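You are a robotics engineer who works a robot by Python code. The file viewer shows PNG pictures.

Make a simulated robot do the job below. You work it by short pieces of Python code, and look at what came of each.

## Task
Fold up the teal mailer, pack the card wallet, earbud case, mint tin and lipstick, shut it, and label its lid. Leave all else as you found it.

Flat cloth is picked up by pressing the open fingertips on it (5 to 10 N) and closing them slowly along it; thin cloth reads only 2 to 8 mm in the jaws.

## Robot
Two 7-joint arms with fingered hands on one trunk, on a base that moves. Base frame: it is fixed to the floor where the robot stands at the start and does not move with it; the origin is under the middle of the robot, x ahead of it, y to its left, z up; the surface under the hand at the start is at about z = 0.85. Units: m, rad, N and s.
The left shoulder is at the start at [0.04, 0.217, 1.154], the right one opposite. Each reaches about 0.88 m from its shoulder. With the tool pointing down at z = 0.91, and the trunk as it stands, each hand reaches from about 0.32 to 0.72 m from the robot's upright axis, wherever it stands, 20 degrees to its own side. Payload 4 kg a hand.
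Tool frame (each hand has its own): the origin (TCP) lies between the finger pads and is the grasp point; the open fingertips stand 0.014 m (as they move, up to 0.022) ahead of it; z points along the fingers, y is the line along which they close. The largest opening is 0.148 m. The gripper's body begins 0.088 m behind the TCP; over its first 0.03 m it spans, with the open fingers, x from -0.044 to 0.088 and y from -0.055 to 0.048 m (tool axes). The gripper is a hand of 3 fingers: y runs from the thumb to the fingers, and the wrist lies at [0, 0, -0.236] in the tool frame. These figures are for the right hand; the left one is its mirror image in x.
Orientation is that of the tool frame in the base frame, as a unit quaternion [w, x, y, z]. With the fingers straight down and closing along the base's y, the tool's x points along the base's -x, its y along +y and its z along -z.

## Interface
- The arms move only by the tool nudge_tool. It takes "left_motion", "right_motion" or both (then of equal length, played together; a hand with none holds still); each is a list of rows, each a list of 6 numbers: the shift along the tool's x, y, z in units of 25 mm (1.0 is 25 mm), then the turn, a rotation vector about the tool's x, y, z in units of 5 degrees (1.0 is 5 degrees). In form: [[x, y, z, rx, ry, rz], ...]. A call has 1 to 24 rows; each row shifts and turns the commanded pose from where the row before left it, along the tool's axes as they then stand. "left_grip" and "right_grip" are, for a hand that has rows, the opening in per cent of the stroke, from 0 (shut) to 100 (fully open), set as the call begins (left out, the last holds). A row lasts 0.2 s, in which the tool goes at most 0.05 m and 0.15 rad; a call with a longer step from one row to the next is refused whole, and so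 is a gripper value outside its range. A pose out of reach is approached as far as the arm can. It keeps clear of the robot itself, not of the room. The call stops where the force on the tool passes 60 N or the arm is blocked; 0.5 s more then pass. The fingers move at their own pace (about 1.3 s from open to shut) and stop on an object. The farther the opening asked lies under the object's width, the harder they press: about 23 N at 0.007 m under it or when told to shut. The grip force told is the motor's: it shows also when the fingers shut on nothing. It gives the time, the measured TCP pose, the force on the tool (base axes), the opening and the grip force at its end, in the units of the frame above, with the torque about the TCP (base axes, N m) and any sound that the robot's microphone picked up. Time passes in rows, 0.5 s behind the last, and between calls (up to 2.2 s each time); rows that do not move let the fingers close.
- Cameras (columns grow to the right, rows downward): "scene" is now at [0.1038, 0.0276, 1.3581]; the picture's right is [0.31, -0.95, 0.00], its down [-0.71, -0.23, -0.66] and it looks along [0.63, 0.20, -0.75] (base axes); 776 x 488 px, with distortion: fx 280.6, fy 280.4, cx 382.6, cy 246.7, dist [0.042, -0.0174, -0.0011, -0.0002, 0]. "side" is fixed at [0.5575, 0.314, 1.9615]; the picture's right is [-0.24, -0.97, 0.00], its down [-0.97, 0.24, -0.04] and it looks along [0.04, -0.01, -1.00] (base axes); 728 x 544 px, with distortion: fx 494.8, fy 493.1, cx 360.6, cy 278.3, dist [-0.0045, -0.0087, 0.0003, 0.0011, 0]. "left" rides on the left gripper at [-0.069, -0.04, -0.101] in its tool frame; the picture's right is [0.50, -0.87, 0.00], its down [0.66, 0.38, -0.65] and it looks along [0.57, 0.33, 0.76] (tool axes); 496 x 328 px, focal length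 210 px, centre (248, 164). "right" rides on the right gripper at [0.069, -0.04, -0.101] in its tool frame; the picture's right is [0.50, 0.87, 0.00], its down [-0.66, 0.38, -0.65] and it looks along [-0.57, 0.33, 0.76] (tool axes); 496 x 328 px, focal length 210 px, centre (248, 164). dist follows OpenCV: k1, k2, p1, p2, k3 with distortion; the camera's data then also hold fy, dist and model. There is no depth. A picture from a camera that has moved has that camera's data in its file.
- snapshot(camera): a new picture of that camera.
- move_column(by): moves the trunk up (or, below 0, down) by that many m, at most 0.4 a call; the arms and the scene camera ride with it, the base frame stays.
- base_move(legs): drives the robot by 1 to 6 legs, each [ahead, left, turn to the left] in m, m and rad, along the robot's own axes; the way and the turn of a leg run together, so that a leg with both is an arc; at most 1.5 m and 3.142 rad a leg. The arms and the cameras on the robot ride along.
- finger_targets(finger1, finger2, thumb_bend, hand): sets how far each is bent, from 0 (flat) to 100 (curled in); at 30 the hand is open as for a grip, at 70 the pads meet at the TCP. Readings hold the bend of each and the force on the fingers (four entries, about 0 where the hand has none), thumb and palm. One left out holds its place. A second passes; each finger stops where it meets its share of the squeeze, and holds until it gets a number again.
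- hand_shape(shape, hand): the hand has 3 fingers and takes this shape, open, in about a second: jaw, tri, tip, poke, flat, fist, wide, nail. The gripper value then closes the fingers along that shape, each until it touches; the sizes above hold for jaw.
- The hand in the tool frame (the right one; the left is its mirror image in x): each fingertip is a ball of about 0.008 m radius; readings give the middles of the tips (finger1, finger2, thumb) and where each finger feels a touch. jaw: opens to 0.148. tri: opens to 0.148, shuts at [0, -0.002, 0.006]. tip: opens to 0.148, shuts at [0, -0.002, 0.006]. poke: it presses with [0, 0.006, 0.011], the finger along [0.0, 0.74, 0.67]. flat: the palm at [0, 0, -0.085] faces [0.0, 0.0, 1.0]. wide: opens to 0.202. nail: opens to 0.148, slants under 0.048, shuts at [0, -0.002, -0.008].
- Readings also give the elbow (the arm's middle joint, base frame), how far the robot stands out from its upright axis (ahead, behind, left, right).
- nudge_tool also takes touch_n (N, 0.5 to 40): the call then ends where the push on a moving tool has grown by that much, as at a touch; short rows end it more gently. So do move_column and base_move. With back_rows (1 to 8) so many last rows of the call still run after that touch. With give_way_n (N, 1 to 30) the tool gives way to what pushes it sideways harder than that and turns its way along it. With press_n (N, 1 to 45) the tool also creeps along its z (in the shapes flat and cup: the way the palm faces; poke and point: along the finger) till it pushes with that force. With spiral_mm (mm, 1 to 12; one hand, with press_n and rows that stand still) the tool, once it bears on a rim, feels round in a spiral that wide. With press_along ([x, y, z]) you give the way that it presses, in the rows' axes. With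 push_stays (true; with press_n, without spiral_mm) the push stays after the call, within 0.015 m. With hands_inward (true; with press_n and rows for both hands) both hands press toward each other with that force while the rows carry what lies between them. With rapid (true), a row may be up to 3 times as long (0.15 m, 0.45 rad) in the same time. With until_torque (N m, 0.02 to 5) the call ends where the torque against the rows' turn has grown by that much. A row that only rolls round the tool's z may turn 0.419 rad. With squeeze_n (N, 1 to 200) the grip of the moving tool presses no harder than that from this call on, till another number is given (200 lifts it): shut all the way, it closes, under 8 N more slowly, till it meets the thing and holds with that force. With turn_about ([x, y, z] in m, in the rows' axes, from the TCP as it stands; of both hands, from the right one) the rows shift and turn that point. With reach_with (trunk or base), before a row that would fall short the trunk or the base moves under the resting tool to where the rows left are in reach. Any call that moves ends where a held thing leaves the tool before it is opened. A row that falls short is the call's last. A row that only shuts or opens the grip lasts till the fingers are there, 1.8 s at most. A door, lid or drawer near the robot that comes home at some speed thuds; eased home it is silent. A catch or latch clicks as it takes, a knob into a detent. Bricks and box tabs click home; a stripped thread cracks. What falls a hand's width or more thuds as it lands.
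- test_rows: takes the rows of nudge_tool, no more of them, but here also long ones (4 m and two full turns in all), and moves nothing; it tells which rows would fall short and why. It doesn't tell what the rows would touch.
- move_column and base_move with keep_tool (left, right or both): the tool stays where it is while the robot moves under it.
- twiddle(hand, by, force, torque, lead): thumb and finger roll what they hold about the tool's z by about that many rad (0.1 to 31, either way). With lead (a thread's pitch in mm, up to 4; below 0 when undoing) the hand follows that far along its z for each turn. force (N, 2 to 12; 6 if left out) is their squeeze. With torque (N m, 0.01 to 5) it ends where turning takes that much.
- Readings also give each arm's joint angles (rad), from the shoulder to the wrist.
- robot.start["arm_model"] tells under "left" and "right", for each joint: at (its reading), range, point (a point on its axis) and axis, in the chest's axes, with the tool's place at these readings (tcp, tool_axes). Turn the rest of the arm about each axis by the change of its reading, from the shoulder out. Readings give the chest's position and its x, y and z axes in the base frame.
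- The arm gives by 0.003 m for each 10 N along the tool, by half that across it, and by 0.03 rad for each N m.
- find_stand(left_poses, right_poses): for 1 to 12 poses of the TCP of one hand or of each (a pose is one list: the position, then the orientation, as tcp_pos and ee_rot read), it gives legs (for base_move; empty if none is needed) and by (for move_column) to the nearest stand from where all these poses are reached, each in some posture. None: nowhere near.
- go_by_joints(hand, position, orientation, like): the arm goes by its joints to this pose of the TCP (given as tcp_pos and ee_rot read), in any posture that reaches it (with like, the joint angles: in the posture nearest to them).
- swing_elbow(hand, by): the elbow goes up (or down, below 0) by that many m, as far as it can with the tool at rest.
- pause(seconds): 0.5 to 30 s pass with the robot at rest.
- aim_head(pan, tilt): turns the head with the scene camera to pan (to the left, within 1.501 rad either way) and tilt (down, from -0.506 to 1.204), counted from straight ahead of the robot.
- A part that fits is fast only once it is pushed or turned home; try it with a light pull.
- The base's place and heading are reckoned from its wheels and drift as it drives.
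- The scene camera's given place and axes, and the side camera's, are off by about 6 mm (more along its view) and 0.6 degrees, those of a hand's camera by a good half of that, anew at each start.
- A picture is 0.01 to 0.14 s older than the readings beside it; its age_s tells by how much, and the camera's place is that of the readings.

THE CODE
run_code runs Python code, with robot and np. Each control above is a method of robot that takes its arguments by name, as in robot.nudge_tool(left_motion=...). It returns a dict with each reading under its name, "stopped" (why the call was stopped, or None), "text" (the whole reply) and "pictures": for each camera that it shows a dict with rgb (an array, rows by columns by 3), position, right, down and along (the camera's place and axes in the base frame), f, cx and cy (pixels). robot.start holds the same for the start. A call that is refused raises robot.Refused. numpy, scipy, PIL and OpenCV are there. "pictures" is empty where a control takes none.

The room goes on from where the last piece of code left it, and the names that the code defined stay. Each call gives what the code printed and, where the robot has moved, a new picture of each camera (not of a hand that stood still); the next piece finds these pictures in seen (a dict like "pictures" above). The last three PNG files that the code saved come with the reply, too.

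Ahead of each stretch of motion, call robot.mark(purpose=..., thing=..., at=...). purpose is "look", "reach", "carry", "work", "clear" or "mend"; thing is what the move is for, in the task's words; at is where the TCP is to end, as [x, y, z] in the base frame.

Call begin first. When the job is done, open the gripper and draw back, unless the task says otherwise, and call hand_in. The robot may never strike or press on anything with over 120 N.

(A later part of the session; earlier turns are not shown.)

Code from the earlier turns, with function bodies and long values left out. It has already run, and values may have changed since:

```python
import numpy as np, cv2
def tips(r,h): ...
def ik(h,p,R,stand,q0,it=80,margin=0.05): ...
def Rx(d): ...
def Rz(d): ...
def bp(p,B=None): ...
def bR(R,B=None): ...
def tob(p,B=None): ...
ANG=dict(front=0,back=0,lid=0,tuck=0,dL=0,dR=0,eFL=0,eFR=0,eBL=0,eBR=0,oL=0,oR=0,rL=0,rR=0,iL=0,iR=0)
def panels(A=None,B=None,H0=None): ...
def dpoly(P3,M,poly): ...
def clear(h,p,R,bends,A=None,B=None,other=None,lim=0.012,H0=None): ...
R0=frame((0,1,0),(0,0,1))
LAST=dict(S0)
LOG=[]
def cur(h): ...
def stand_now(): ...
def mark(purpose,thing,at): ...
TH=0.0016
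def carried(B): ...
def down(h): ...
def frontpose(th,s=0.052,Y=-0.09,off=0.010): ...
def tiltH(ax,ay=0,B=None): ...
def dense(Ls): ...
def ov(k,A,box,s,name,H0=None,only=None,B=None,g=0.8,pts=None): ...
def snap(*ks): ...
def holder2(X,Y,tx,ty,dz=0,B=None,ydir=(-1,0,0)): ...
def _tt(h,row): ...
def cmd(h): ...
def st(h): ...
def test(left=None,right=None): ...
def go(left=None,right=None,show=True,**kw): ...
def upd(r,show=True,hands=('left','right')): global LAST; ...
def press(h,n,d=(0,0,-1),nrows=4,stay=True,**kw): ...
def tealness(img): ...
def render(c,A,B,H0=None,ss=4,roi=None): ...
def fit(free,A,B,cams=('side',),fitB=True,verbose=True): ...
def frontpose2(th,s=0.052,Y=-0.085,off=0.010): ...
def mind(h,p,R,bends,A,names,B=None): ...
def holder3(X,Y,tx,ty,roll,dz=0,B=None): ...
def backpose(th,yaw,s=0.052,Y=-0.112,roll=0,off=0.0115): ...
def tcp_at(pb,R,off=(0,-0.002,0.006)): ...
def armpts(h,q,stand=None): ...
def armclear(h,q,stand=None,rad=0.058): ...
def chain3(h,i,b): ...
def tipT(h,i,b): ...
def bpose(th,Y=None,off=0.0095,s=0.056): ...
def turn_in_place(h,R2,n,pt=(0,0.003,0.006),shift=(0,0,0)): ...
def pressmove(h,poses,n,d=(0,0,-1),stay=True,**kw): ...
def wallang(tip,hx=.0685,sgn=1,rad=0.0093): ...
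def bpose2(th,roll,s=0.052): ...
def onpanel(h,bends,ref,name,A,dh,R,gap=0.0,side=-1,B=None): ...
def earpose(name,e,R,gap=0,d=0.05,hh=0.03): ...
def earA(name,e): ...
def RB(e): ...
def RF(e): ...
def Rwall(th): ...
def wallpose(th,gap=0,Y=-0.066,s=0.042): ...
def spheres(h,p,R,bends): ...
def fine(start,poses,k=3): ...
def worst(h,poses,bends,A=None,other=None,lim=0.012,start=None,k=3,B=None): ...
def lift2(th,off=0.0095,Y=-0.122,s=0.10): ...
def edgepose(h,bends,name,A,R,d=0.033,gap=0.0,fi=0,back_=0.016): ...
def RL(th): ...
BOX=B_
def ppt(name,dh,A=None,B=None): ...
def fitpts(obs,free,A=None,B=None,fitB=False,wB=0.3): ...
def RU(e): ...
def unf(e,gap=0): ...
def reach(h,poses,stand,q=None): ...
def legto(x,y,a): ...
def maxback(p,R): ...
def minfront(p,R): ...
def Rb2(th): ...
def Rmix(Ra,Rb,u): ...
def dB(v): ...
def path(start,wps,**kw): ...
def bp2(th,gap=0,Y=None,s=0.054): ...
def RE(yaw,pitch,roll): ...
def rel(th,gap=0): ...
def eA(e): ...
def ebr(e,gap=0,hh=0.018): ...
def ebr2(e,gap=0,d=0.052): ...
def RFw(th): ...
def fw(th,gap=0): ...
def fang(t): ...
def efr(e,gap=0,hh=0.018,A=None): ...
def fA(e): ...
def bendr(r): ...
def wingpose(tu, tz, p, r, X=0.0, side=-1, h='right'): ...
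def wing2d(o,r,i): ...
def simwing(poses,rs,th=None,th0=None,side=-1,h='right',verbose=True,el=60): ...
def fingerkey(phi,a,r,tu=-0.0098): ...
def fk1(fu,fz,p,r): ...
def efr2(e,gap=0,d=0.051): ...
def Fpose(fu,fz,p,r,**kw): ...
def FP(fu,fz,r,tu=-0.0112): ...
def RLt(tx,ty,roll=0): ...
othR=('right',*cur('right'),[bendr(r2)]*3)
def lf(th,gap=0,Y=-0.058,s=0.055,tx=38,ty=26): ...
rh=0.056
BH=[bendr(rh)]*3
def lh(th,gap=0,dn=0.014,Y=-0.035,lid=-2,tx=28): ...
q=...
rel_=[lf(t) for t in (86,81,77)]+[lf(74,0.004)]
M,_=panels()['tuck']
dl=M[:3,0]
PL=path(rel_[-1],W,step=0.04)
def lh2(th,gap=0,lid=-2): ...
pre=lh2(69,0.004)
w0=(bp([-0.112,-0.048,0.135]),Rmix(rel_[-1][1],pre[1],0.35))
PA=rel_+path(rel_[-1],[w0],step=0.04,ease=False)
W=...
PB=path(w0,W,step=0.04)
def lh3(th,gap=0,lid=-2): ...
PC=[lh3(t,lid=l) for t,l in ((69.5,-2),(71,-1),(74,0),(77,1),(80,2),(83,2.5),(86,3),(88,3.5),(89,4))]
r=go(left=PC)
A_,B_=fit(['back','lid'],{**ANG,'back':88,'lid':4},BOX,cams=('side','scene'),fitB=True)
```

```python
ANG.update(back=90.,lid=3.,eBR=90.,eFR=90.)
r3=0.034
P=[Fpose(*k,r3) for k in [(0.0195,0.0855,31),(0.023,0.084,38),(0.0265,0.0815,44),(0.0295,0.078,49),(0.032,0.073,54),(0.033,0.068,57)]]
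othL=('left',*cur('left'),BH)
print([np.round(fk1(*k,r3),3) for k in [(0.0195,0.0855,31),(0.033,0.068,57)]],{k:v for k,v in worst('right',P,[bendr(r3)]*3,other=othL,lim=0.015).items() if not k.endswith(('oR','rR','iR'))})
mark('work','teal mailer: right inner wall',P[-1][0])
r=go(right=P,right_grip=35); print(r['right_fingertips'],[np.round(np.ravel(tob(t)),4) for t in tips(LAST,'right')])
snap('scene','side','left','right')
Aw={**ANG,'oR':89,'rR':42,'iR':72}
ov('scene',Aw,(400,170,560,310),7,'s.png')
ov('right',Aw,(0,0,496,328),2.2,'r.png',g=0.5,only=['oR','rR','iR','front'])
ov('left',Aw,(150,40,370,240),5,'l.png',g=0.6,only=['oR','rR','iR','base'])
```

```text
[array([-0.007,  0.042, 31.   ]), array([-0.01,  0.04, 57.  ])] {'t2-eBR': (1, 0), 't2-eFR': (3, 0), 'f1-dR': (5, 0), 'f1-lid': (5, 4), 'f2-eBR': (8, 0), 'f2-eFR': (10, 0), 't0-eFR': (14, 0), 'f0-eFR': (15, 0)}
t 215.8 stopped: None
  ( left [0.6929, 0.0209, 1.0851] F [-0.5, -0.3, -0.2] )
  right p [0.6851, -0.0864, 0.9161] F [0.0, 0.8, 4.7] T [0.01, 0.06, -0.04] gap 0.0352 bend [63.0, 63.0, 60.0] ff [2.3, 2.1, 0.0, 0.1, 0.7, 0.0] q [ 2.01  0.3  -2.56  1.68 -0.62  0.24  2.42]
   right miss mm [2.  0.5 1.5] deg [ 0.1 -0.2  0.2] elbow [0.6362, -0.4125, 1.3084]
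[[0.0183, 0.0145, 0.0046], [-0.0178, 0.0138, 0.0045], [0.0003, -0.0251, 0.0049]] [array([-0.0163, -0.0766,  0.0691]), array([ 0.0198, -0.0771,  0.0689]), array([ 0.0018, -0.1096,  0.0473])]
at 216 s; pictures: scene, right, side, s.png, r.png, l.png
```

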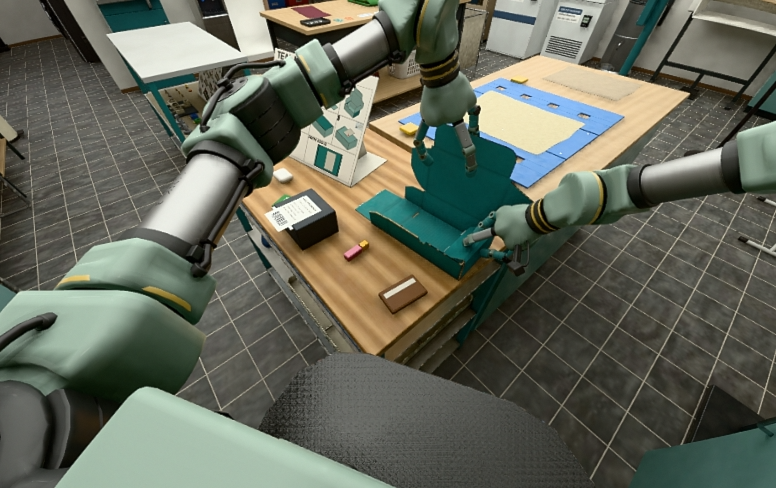

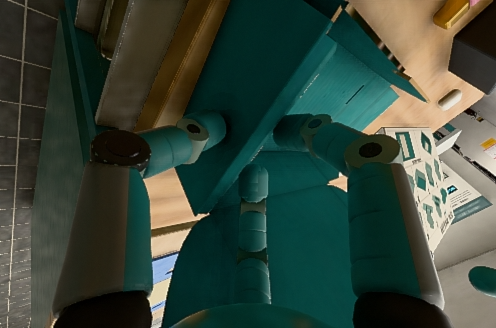

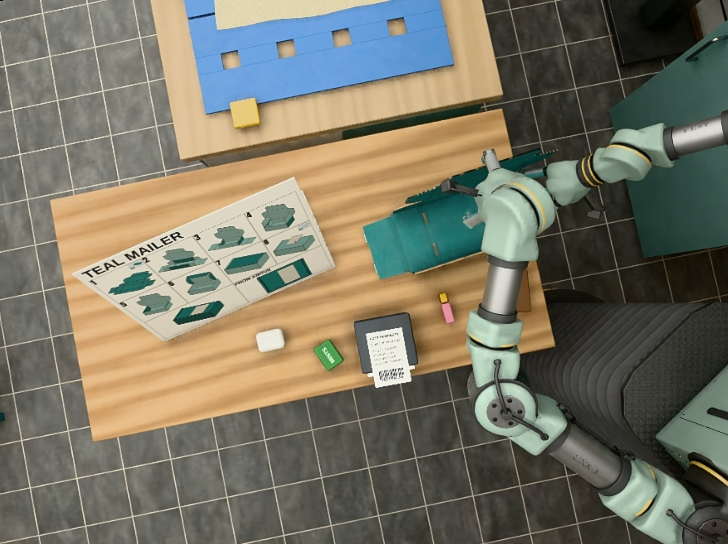

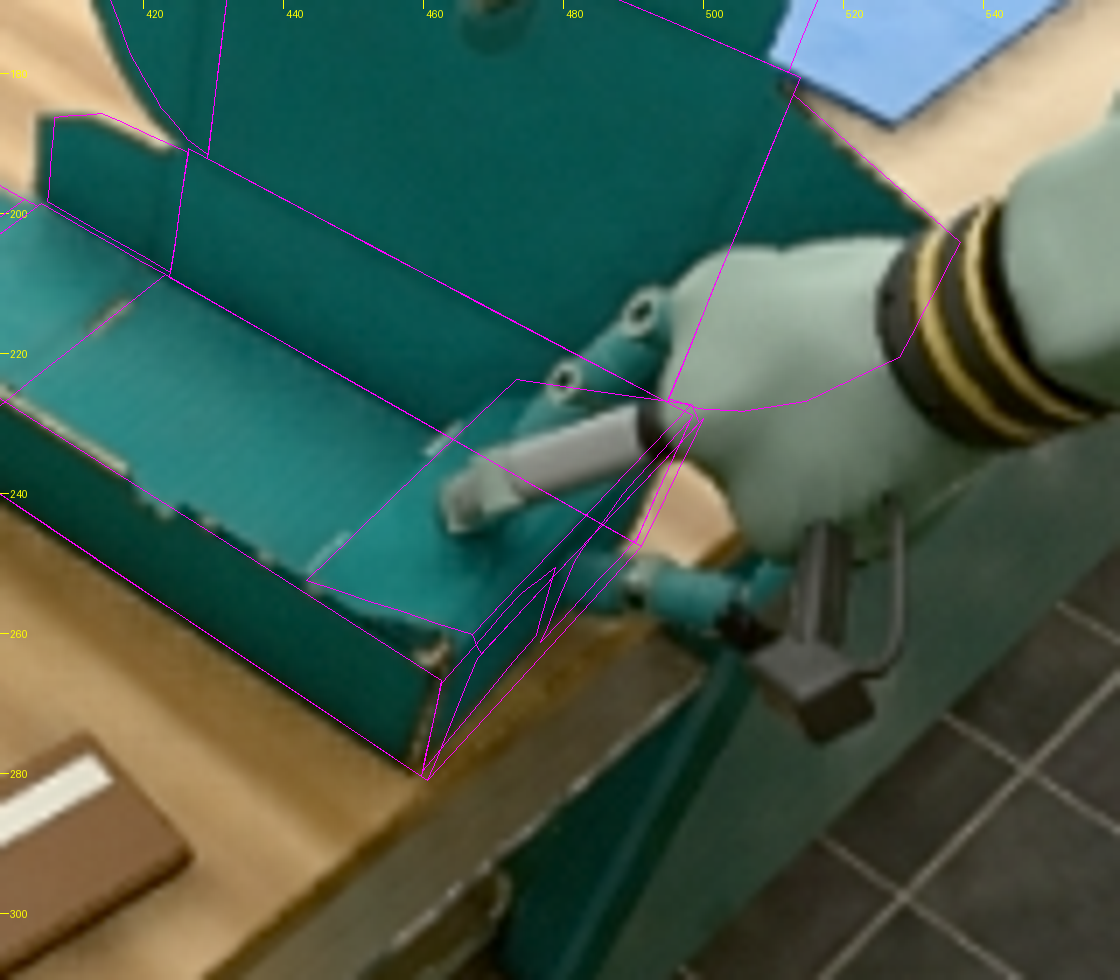

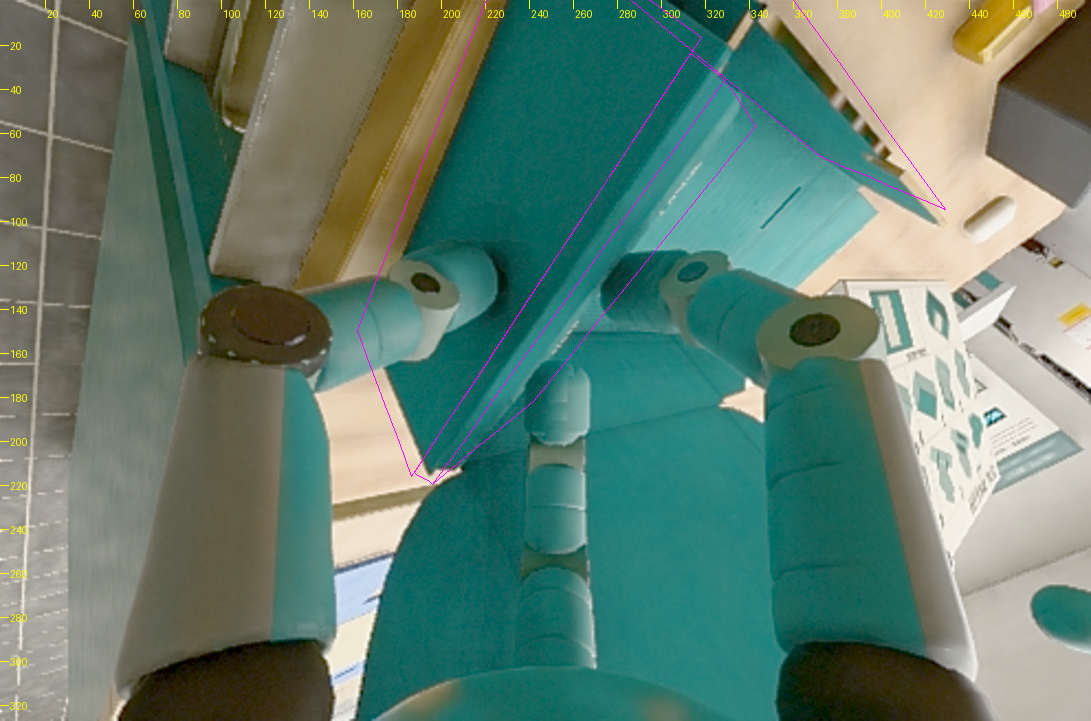

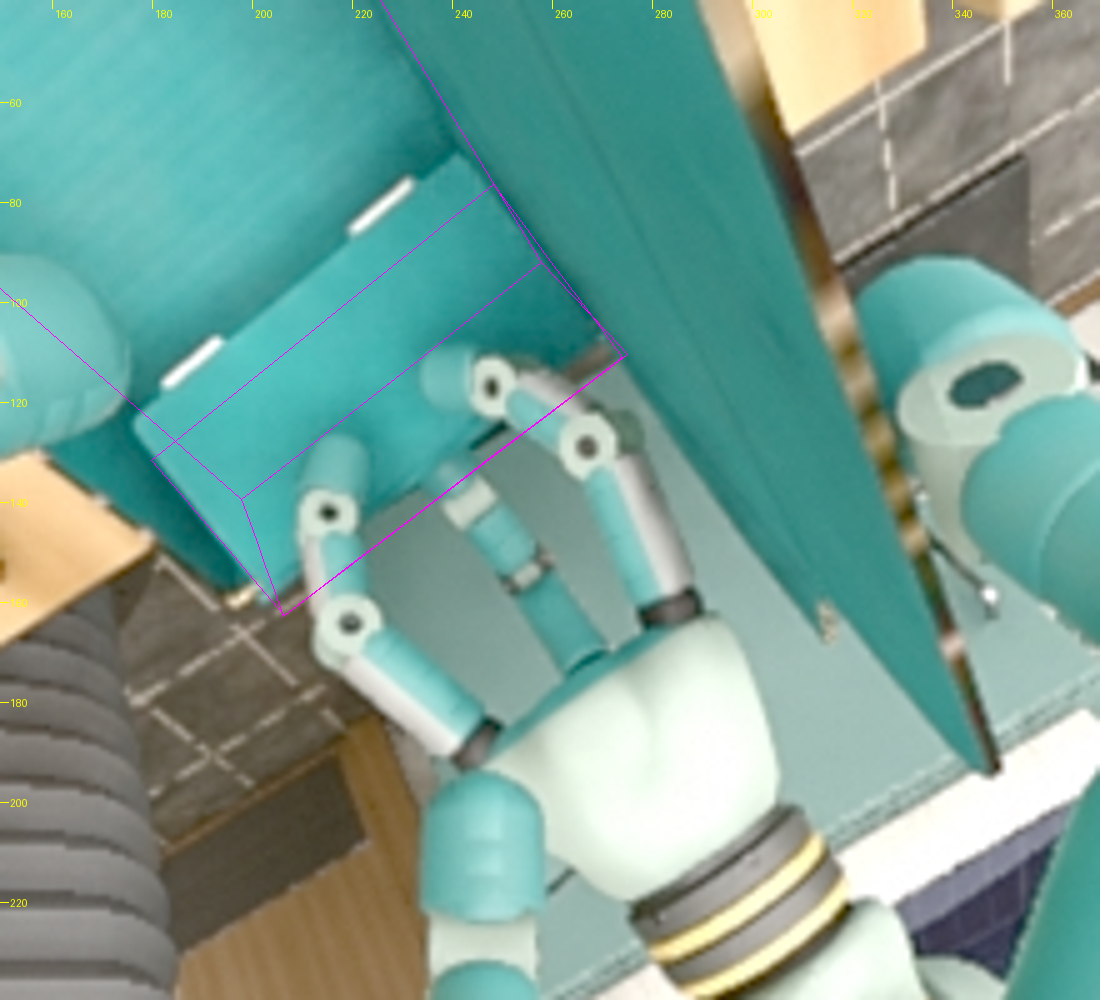

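```python
Aw={**ANG,'oR':90,'rR':45,'iR':75}
A_,B_=fit(['lid'],Aw,[BOX[0],BOX[1]+0.006,BOX[2]],cams=('side','scene'),fitB=True)
ov('side',A_,(350,120,620,300),4,'d.png',B=B_)
ov('right',A_,(0,0,496,328),2.2,'r.png',g=0.5,B=B_,only=['oR','rR','iR','front','base','back'])
ov('left',A_,(0,0,370,240),3,'l.png',g=0.6,B=B_,only=['oR','rR','iR','base','front'])
print([np.round(np.ravel(tob(t,B_)),4) for t in tips(LAST,'right')])
```

```text
box [0.6757 0.0106 4.1516] {'front': 79.0, 'back': 90.0, 'lid': 3.1, 'tuck': 0.0, 'dL': 0.0, 'dR': 0.0, 'eFL': 0.0, 'eFR': 90.0, 'eBL': 0.0, 'eBR': 90.0, 'oL': 0.0, 'oR': 90.0, 'rL': 0.0, 'rR': 45.0, 'iL': 0.0, 'iR': 75.0}
[array([-0.0159, -0.0827,  0.0691]), array([ 0.0202, -0.0835,  0.0689]), array([ 0.002 , -0.1158,  0.0473])]
at 216 s; pictures: d.png, r.png, l.png
```

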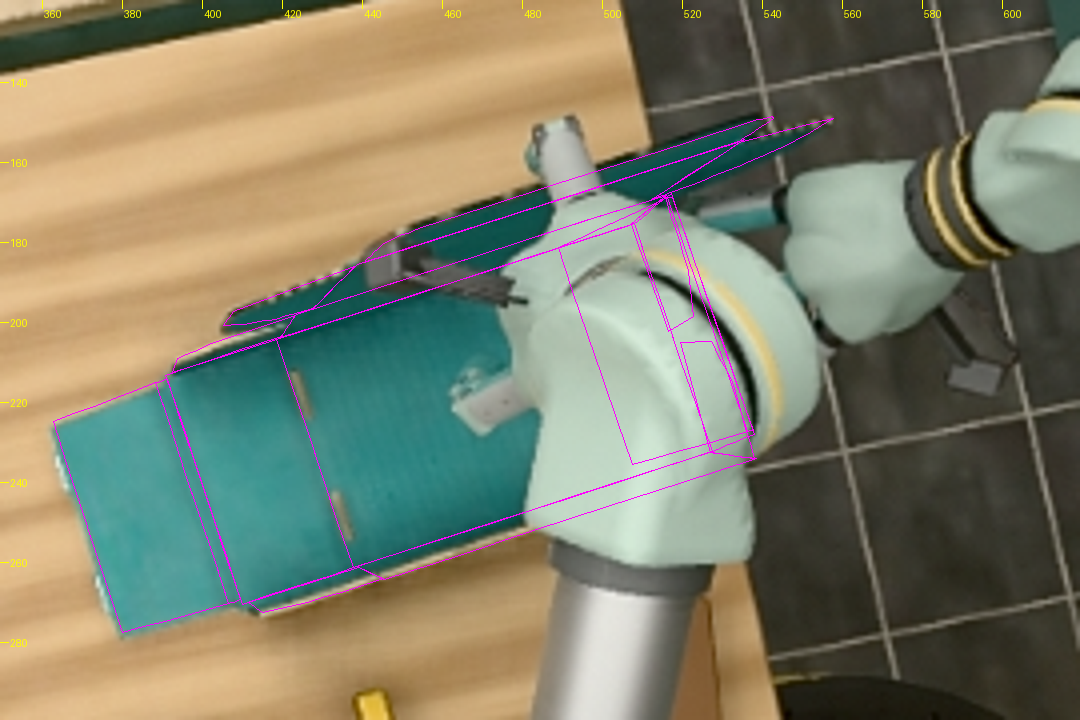

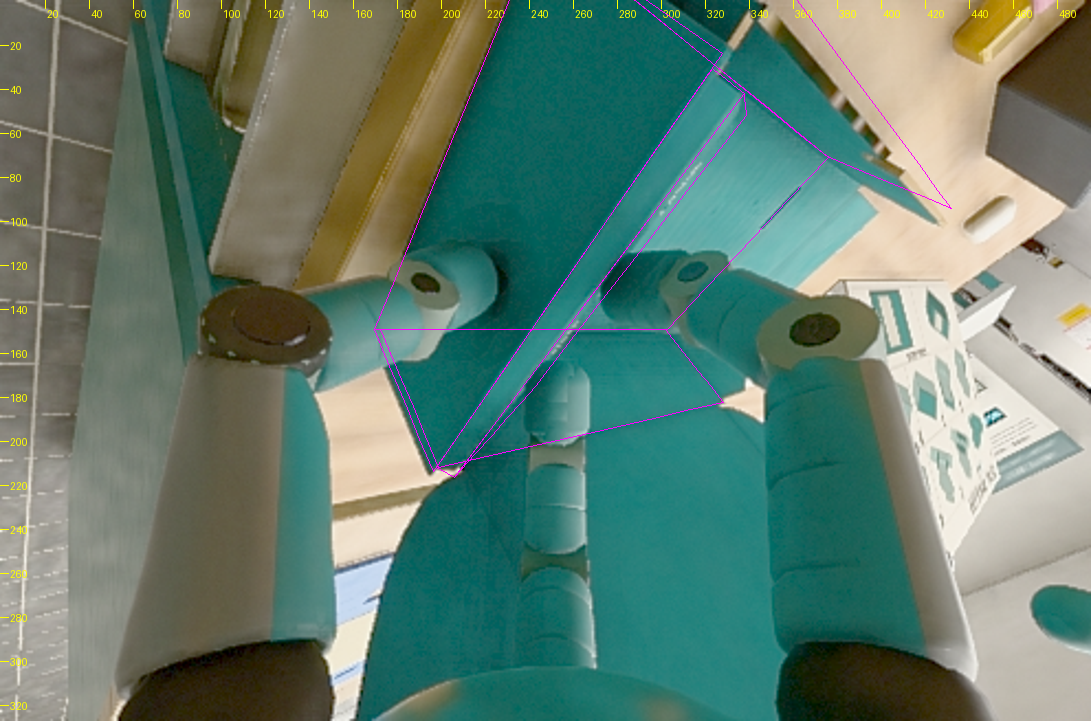

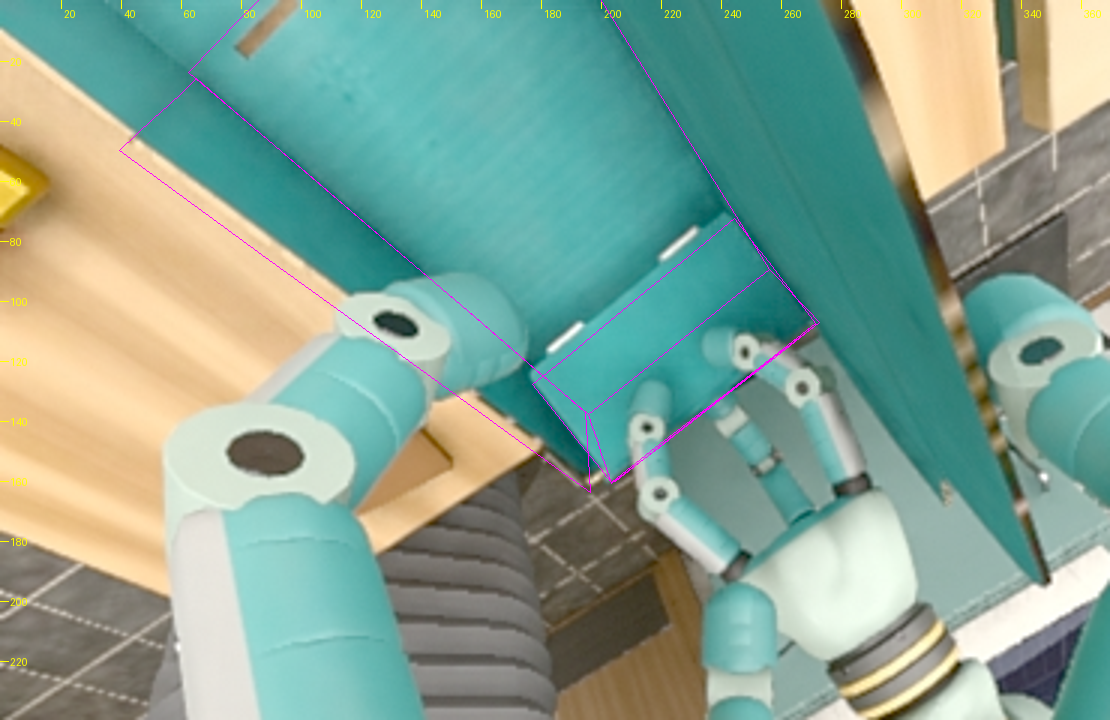

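```python
BOX[:]=B_; ANG.update(front=83.,oR=90.,rR=45.,iR=77.)
def TP(u,z,p,X=0.0,side=-1): return bp([X,side*(0.107-u),z]),bR((np.eye(3) if side<0 else Rz(180))@Rx(-p)@R0)
print(np.round(tob(st('right')[0]),4))
P=[TP(*k) for k in [(0.012,0.0615,61),(0.0125,0.058,67),(0.0125,0.054,73),(0.012,0.050,78),(0.0115,0.046,81),(0.011,0.044,82)]]
print({k:v for k,v in worst('right',P,[62]*3,other=othL,lim=0.02).items() if not k.endswith(('oR','rR','iR','eFR','eBR'))},test(right=P))
r=go(right=P); print(r['right_fingertips'],[np.round(np.ravel(tob(t)),4) for t in tips(LAST,'right')])
snap('scene','side','left','right')
Aw={**ANG,'oR':89,'rR':60,'iR':90}
ov('scene',Aw,(400,170,560,310),7,'s.png',only=['oR','front','base'])
ov('right',Aw,(0,0,496,328),2.2,'r.png',g=0.5,only=['oR','rR','iR','front'])
ov('left',Aw,(150,40,370,240),5,'l.png',g=0.6,only=['oR','rR','iR','base'])
```

```text
[[ 0.0007 -0.0977  0.062 ]]
{'f1-lid': (11, 0), 'f1-dR': (11, 0), 'palm-dR': (15, 0), 'wrist-tuck': (18, 5), 'palm-lid': (20, 4)} True
t 217.4 stopped: stopped in row 6 (right hand): the held thing left the tool; the commanded pose is now the measured one
  ( left [0.6929, 0.0208, 1.0852] F [-0.7, -1.6, 0.3] )
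  right p [0.6829, -0.0824, 0.9065] F [-0.3, 0.3, 1.6] T [0.06, -0.01, 0.0] gap 0.0562 bend [55.0, 55.0, 55.0] ff [0.9, 0.8, 0.0, 0.0, 0.6, 0.1] q [ 2.02  0.11 -2.56  1.5  -0.88  0.64  2.58]
   right miss mm [ 0.2  2.7 11.5] deg [ 7.1  0.1 -0.2] elbow [0.6133, -0.3502, 1.3159]
[[0.0314, 0.0179, 0.0066], [-0.0321, 0.018, 0.0064], [0.0003, -0.0348, 0.0055]] [array([-0.0308, -0.0741,  0.0536]), array([ 0.0326, -0.0744,  0.0542]), array([ 0.0001, -0.1255,  0.0412])]
at 218 s; pictures: scene, right, side, s.png, r.png, l.png
```

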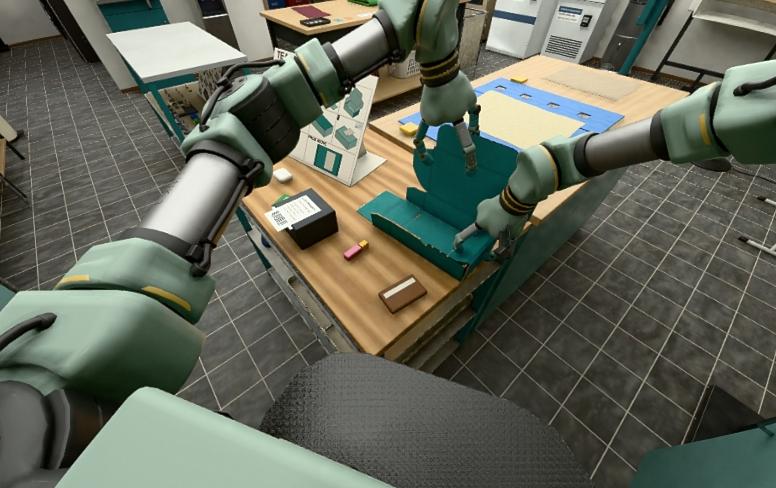

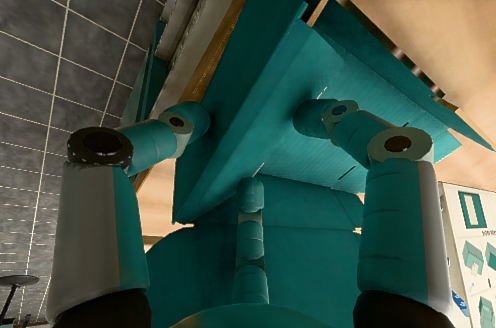

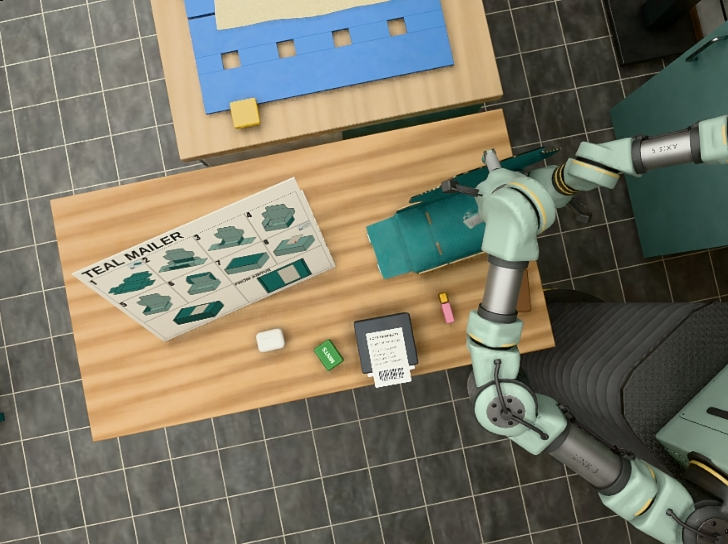

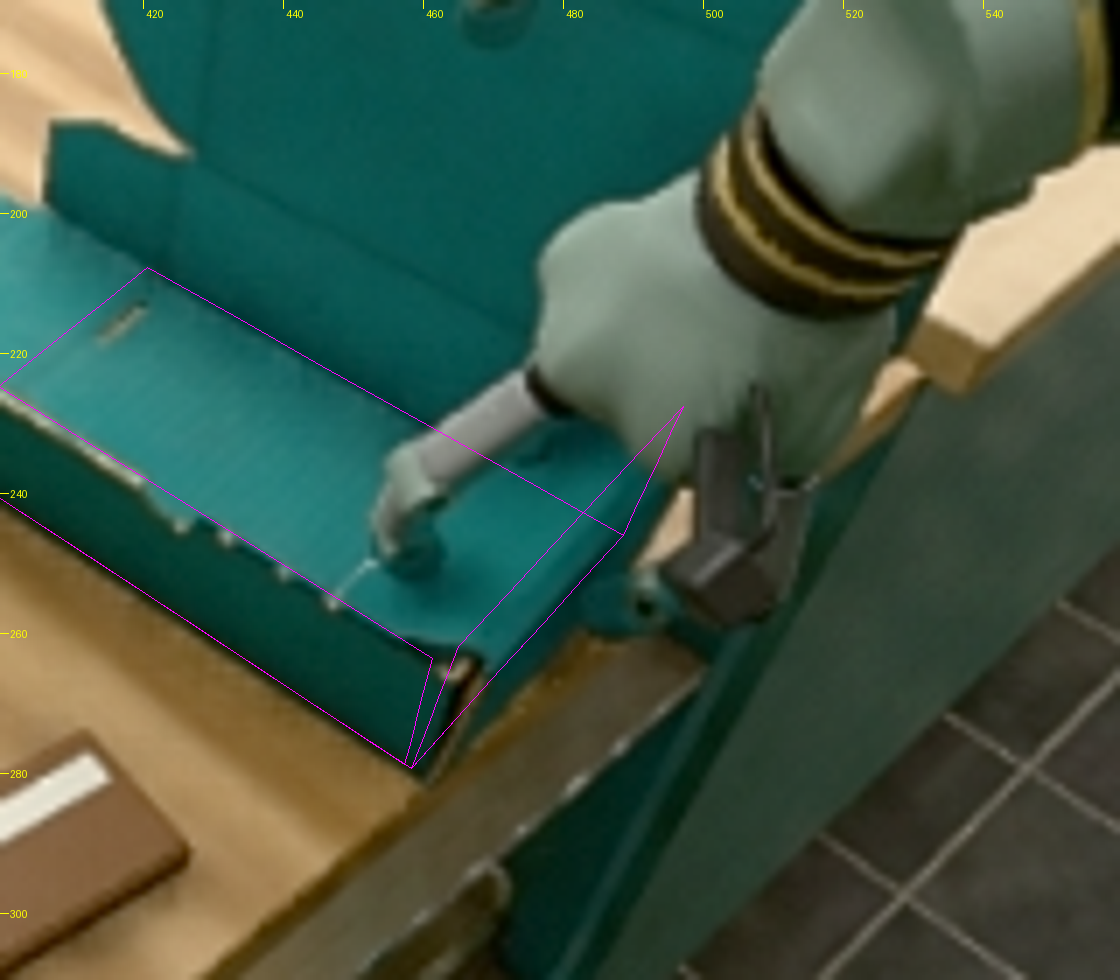

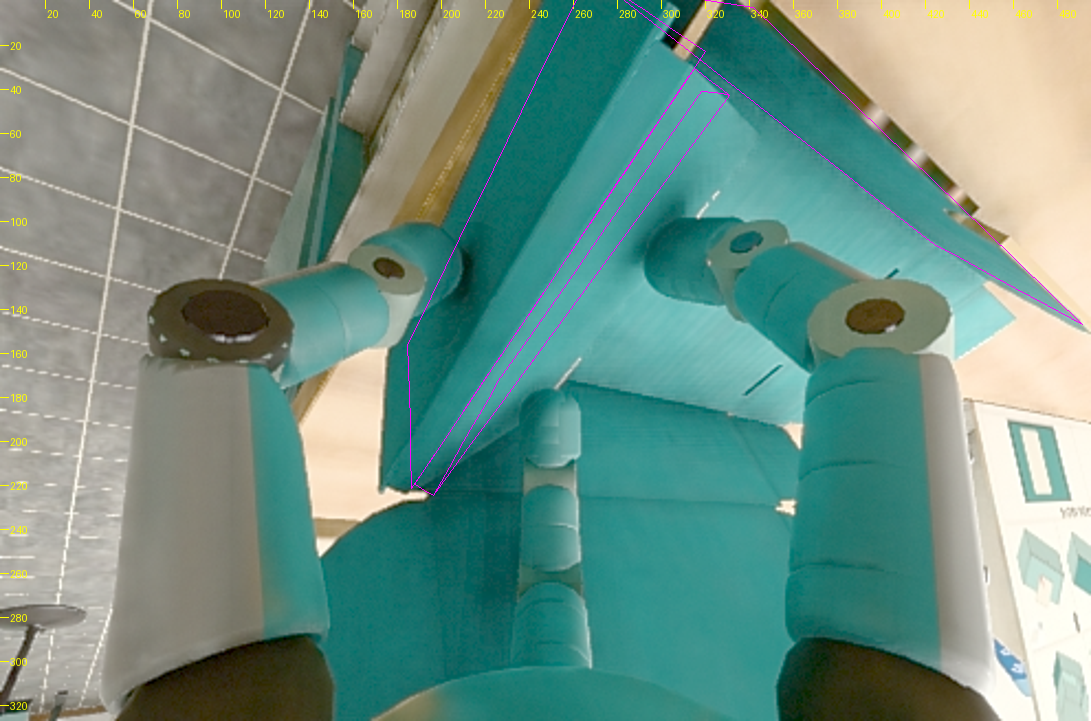

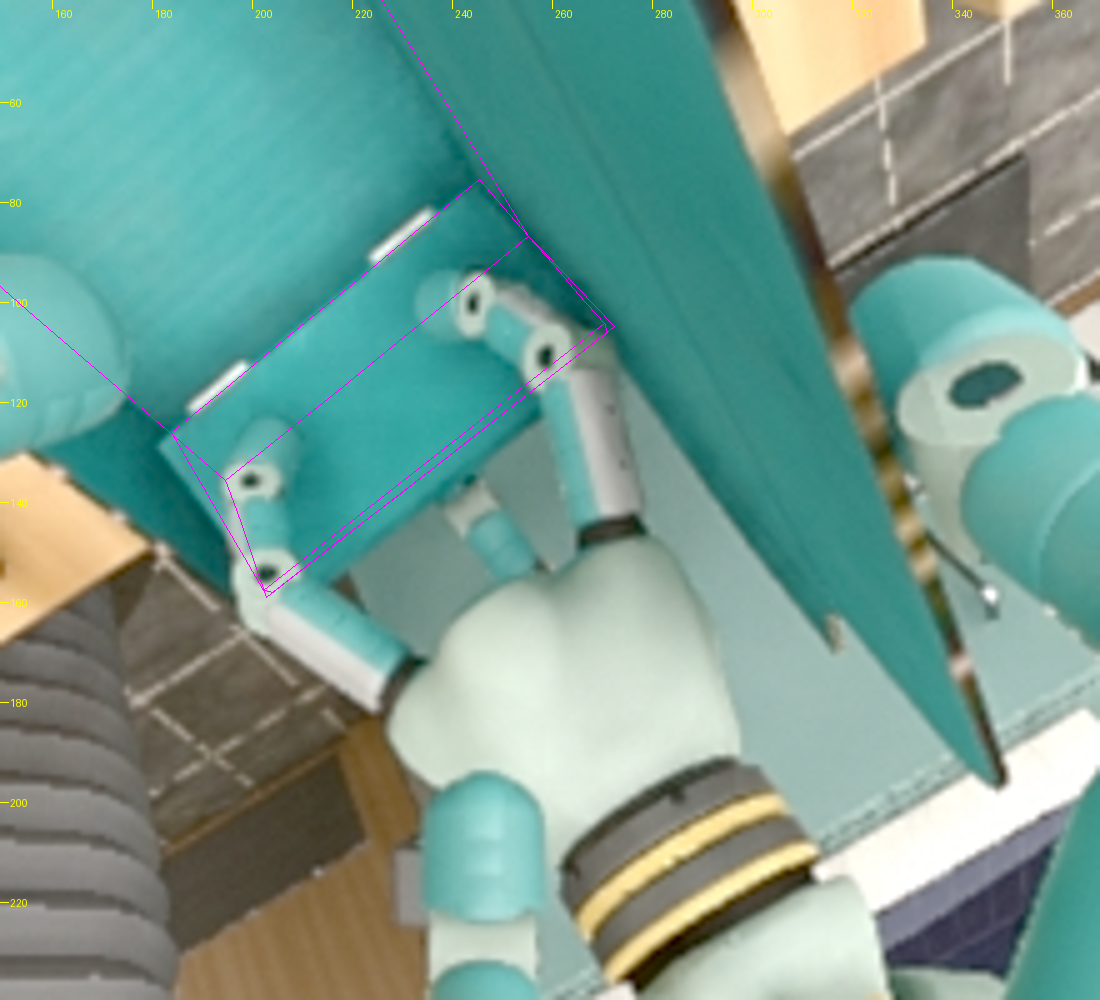

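```python
BOX[:]=[0.6765,0.0045,3.9]
print(np.round(tob(st('right')[0]),4))
P=[TP(*k) for k in [(0.018,0.052,77),(0.015,0.048,79),(0.012,0.044,81),(0.010,0.041,82),(0.009,0.040,82)]]
P+=[P[-1]]*3
r=go(right=P,right_grip=0,squeeze_n=14); print(r['text'][-400:] if r['stopped'] else '',r['right_fingertips'],[np.round(np.ravel(tob(t)),4) for t in tips(LAST,'right')],r['right_finger_force'])
snap('scene','side','left','right')
Aw={**ANG,'oR':90,'rR':60,'iR':120}
ov('scene',Aw,(400,170,560,310),7,'s.png',only=['oR','front','base'])
ov('right',Aw,(0,0,496,328),2.2,'r.png',g=0.5,only=['oR','rR','iR','front'])
ov('left',Aw,(150,40,370,240),5,'l.png',g=0.6,only=['base'])
```

```text
[[ 0.0005 -0.0884  0.0565]]
t 220.3 stopped: None
  ( left [0.6928, 0.021, 1.0852] F [-0.3, 0.2, -0.3] )
  right p [0.6836, -0.0933, 0.8903] F [-0.4, 0.6, 0.2] T [0.07, 0.01, 0.04] gap 0.0517 bend [56.0, 56.0, 56.0] ff [0.0, 1.8, 0.1, 0.1, 0.8, 0.0] q [ 1.98  0.08 -2.55  1.43 -0.98  0.8   2.58]
   right miss mm [ 0.4 -0.  -0.7] deg [-0.1  0.2  0.4] elbow [0.6109, -0.3353, 1.305]
 [[0.0293, 0.0163, 0.0065], [-0.0287, 0.018, 0.0059], [0.0004, -0.0341, 0.0056]] [array([-0.029 , -0.0812,  0.0352]), array([ 0.029 , -0.0792,  0.0359]), array([ 0.0002, -0.1311,  0.0291])] 0.1
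at 220 s; pictures: scene, right, side, s.png, r.png, l.png
```

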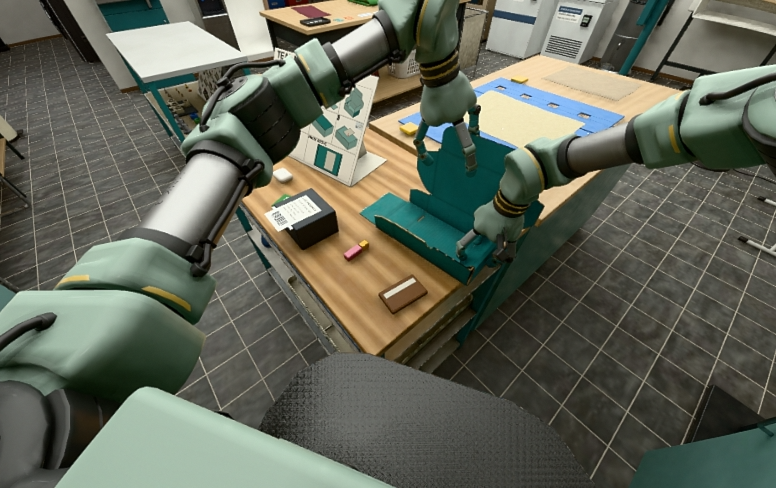

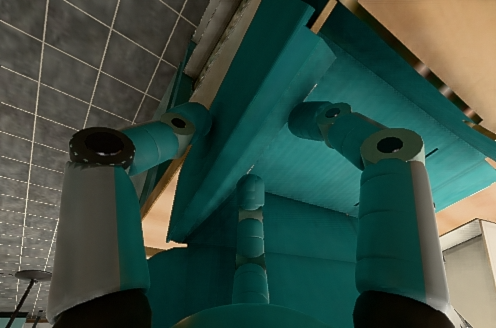

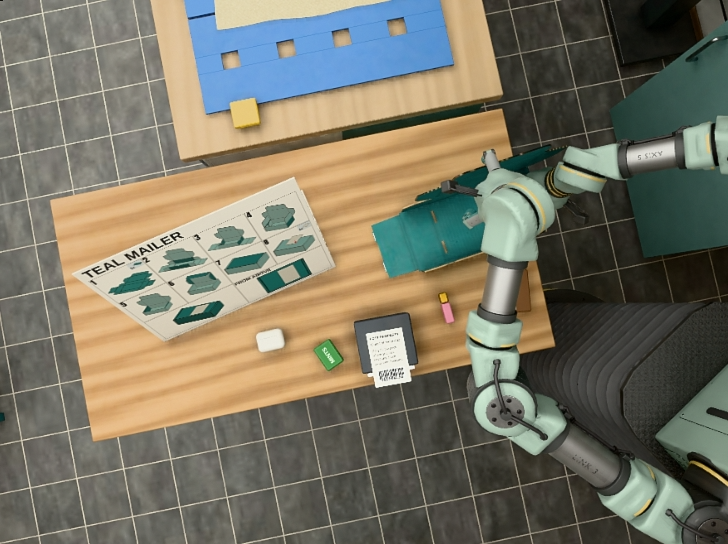

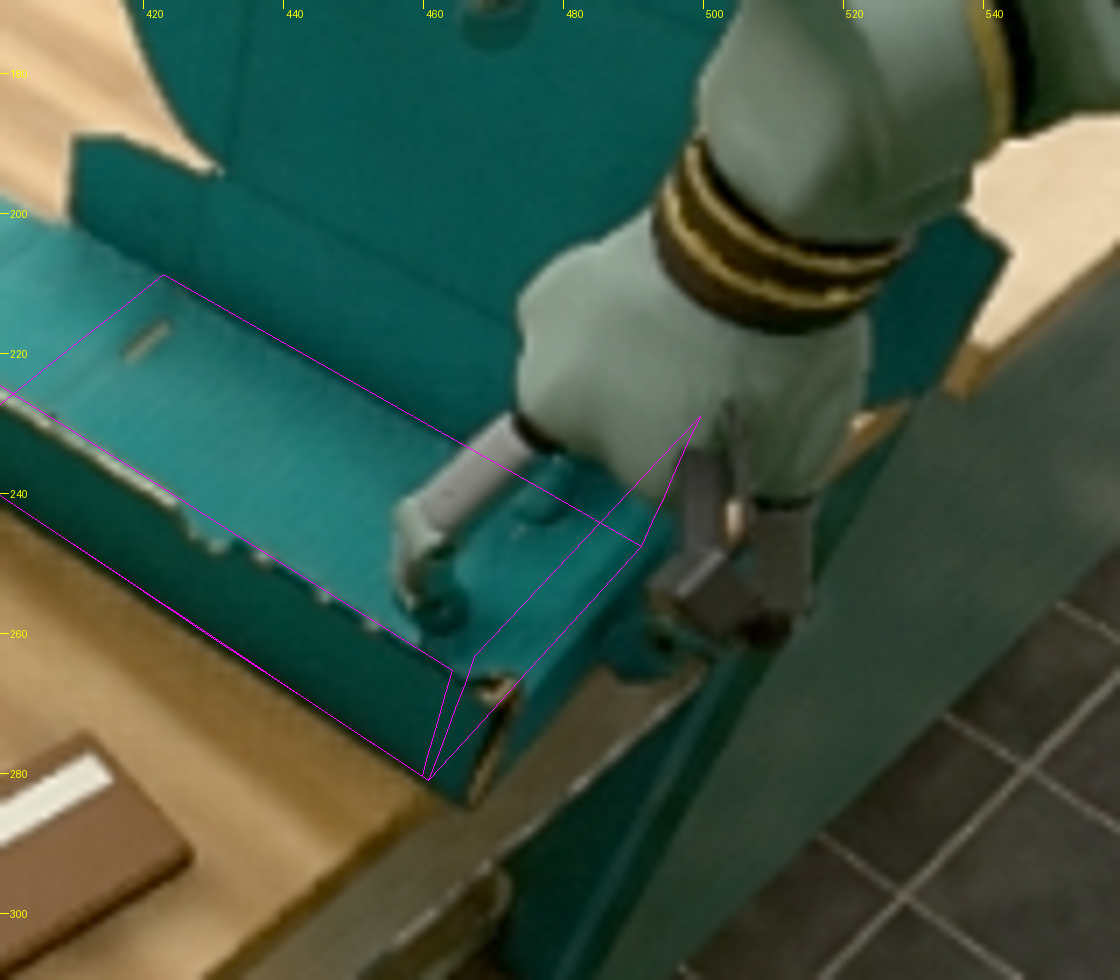

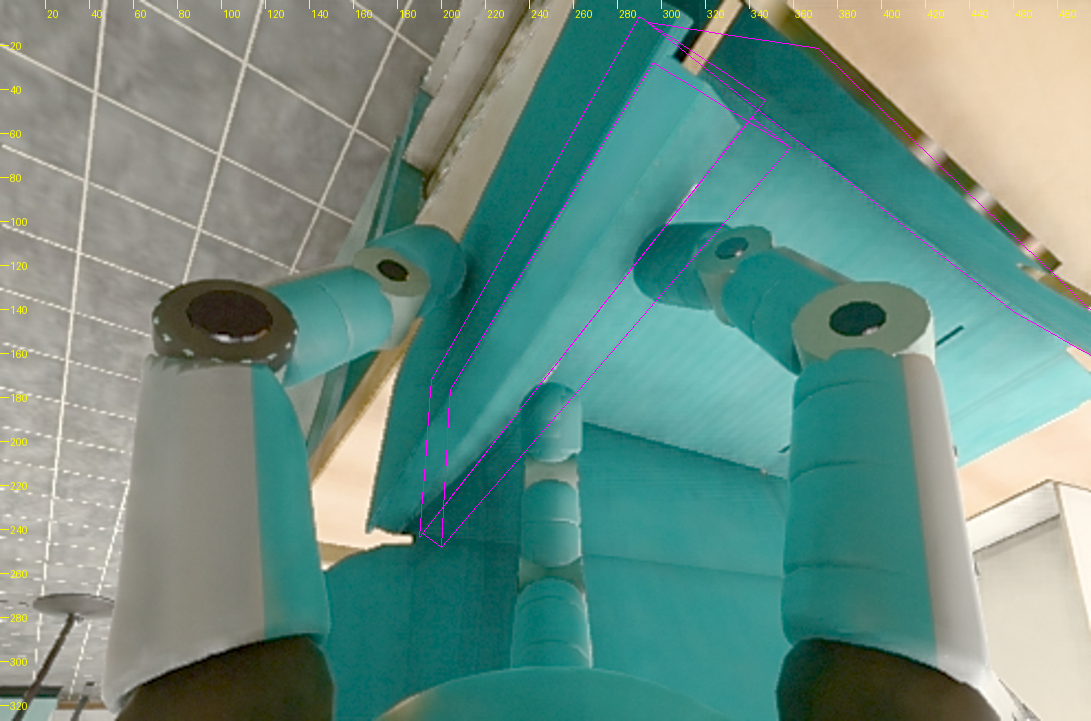

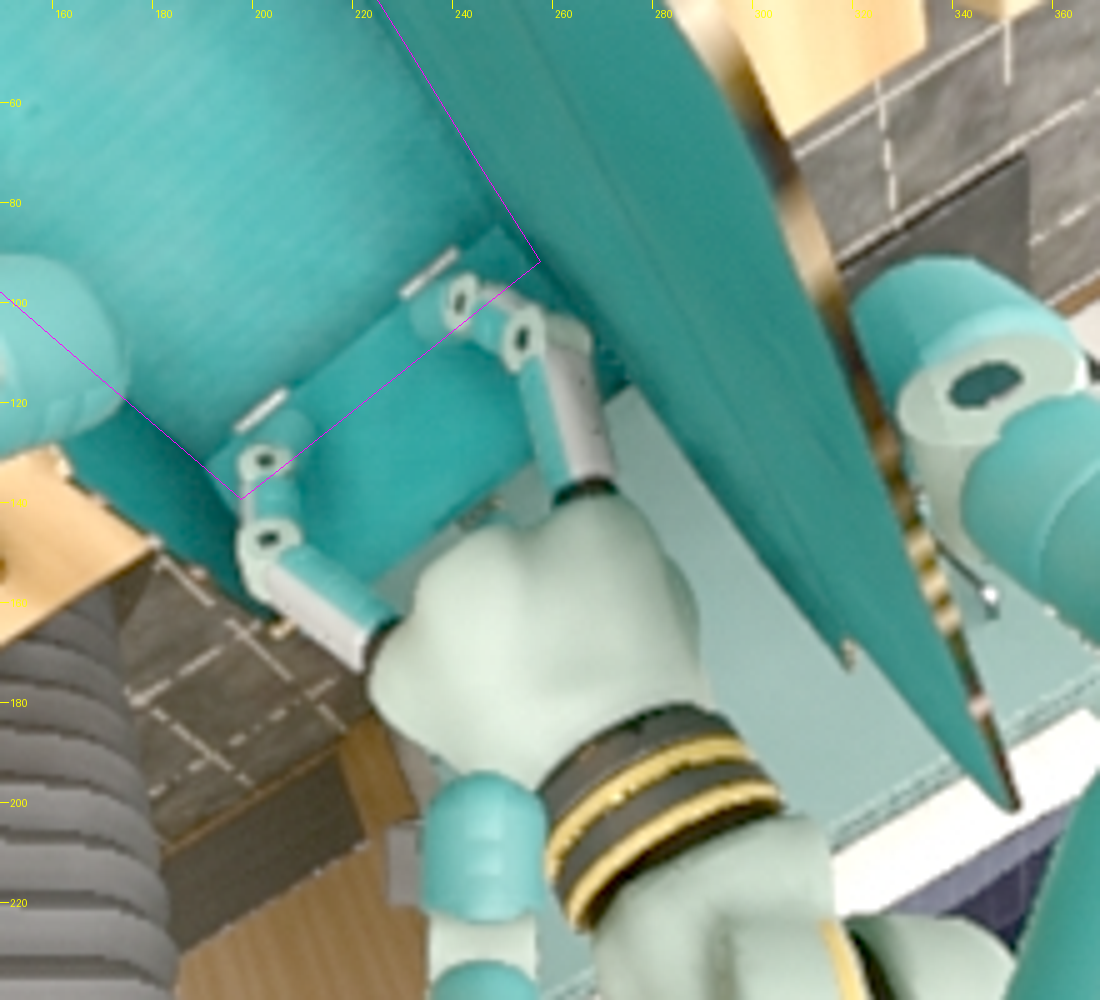

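```python
print(LAST['text'])
print([ (x.get('t'),x.get('right_finger_force'),x.get('right_finger_gap'),x.get('right_shape')) for x in LOG[-12:]])
Aw={**ANG,'oR':88,'rR':55,'iR':88}
A_,B_=fit(['lid'],Aw,[BOX[0],BOX[1]-0.012,BOX[2]],cams=('side','scene'),fitB=True)
ov('right',A_,(0,0,496,328),2.2,'r.png',g=0.5,B=B_,only=['oR','rR','iR','front','base','back'])
ov('side',A_,(350,120,620,300),4,'d.png',B=B_)
```

```text
t: 220.3
left_tcp_pos: [0.6928, 0.021, 1.0852]
left_ee_rot: [-0.026, 0.706, -0.684, 0.183]
left_contact_force: [-0.3, 0.2, -0.3]
left_mean force: [0.09, -0.06, 0.0]
left_wrist_torque: [-0.01, 0.0, -0.02]
left_finger_gap: 0.0956
left_finger_force: 0.0
left_shape: jaw
left_bend: [44.0, 44.0, 44.0]
left_finger forces: [0.0, 0.0, 0.0, 0.0, 0.2, 0.0]
left_fingertips: [[-0.0485, 0.0279, 0.0063], [0.0481, 0.0271, 0.0056], [0.0001, -0.0565, 0.0065]]
left_joint angles: [1.637, 0.311, -1.234, 1.18, -2.171, 1.901, -0.202]
left_elbow: [0.3635, 0.1325, 1.2156]
right_tcp_pos: [0.6836, -0.0933, 0.8903]
right_ee_rot: [-0.004, -0.037, 0.997, 0.069]
right_contact_force: [-0.4, 0.6, 0.2]
right_mean force: [-0.23, 0.6, 1.27]
right_wrist_torque: [0.07, 0.01, 0.04]
right_finger_gap: 0.0517
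right_finger_force: 0.1
right_shape: jaw
right_bend: [56.0, 56.0, 56.0]
right_finger forces: [0.0, 1.8, 0.1, 0.1, 0.8, 0.0]
right_fingertips: [[0.0293, 0.0163, 0.0065], [-0.0287, 0.018, 0.0059], [0.0004, -0.0341, 0.0056]]
right_touch: [-, [-0.0312, 0.0132, 0.0148], [0.0009, -0.0264, 0.0072]]
right_joint angles: [1.976, 0.075, -2.546, 1.429, -0.976, 0.801, 2.583]
right_elbow: [0.6109, -0.3353, 1.305]
right joints allow a turn about the tool's z of: [0.349, -5.585]
trunk travel left (down, up): [-0.351, 0.155]
robot x, y, heading: [0.1623, -0.3198, 0.502]
stands out: [0.707, 0.276, 0.38, 0.297]
chest position: [0.1681, -0.3187, 1.1802]
chest axes: [[0.8761, 0.4822, -0.0054], [-0.4822, 0.8761, -0.0004], [0.0046, 0.0029, 1.0]]
head pan, tilt: [0.314, 0.841]
[(193.1, 0.2, 0.0945, 'jaw'), (195.2, 0.1, 0.091, 'jaw'), (197.0, 0.1, 0.0731, 'jaw'), (198.2, 0.1, 0.078, 'jaw'), (200.2, 0.1, 0.073, 'jaw'), (204.6, 0.1, 0.0746, 'jaw'), (206.6, 0.0, 0.0745, 'jaw'), (210.8, 0.0, 0.0749, 'jaw'), (214.1, 0.1, 0.0752, 'jaw'), (215.8, 0.8, 0.0352, 'jaw'), (217.4, 0.1, 0.0562, 'jaw'), (220.3, 0.1, 0.0517, 'jaw')]
box [ 0.6754 -0.0092  4.6245] {'front': 83.0, 'back': 90.0, 'lid': 2.6, 'tuck': 0.0, 'dL': 0.0, 'dR': 0.0, 'eFL': 0.0, 'eFR': 90.0, 'eBL': 0.0, 'eBR': 90.0, 'oL': 0.0, 'oR': 88.0, 'rL': 0.0, 'rR': 55.0, 'iL': 0.0, 'iR': 88.0}
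at 220 s; pictures: r.png, d.png
```

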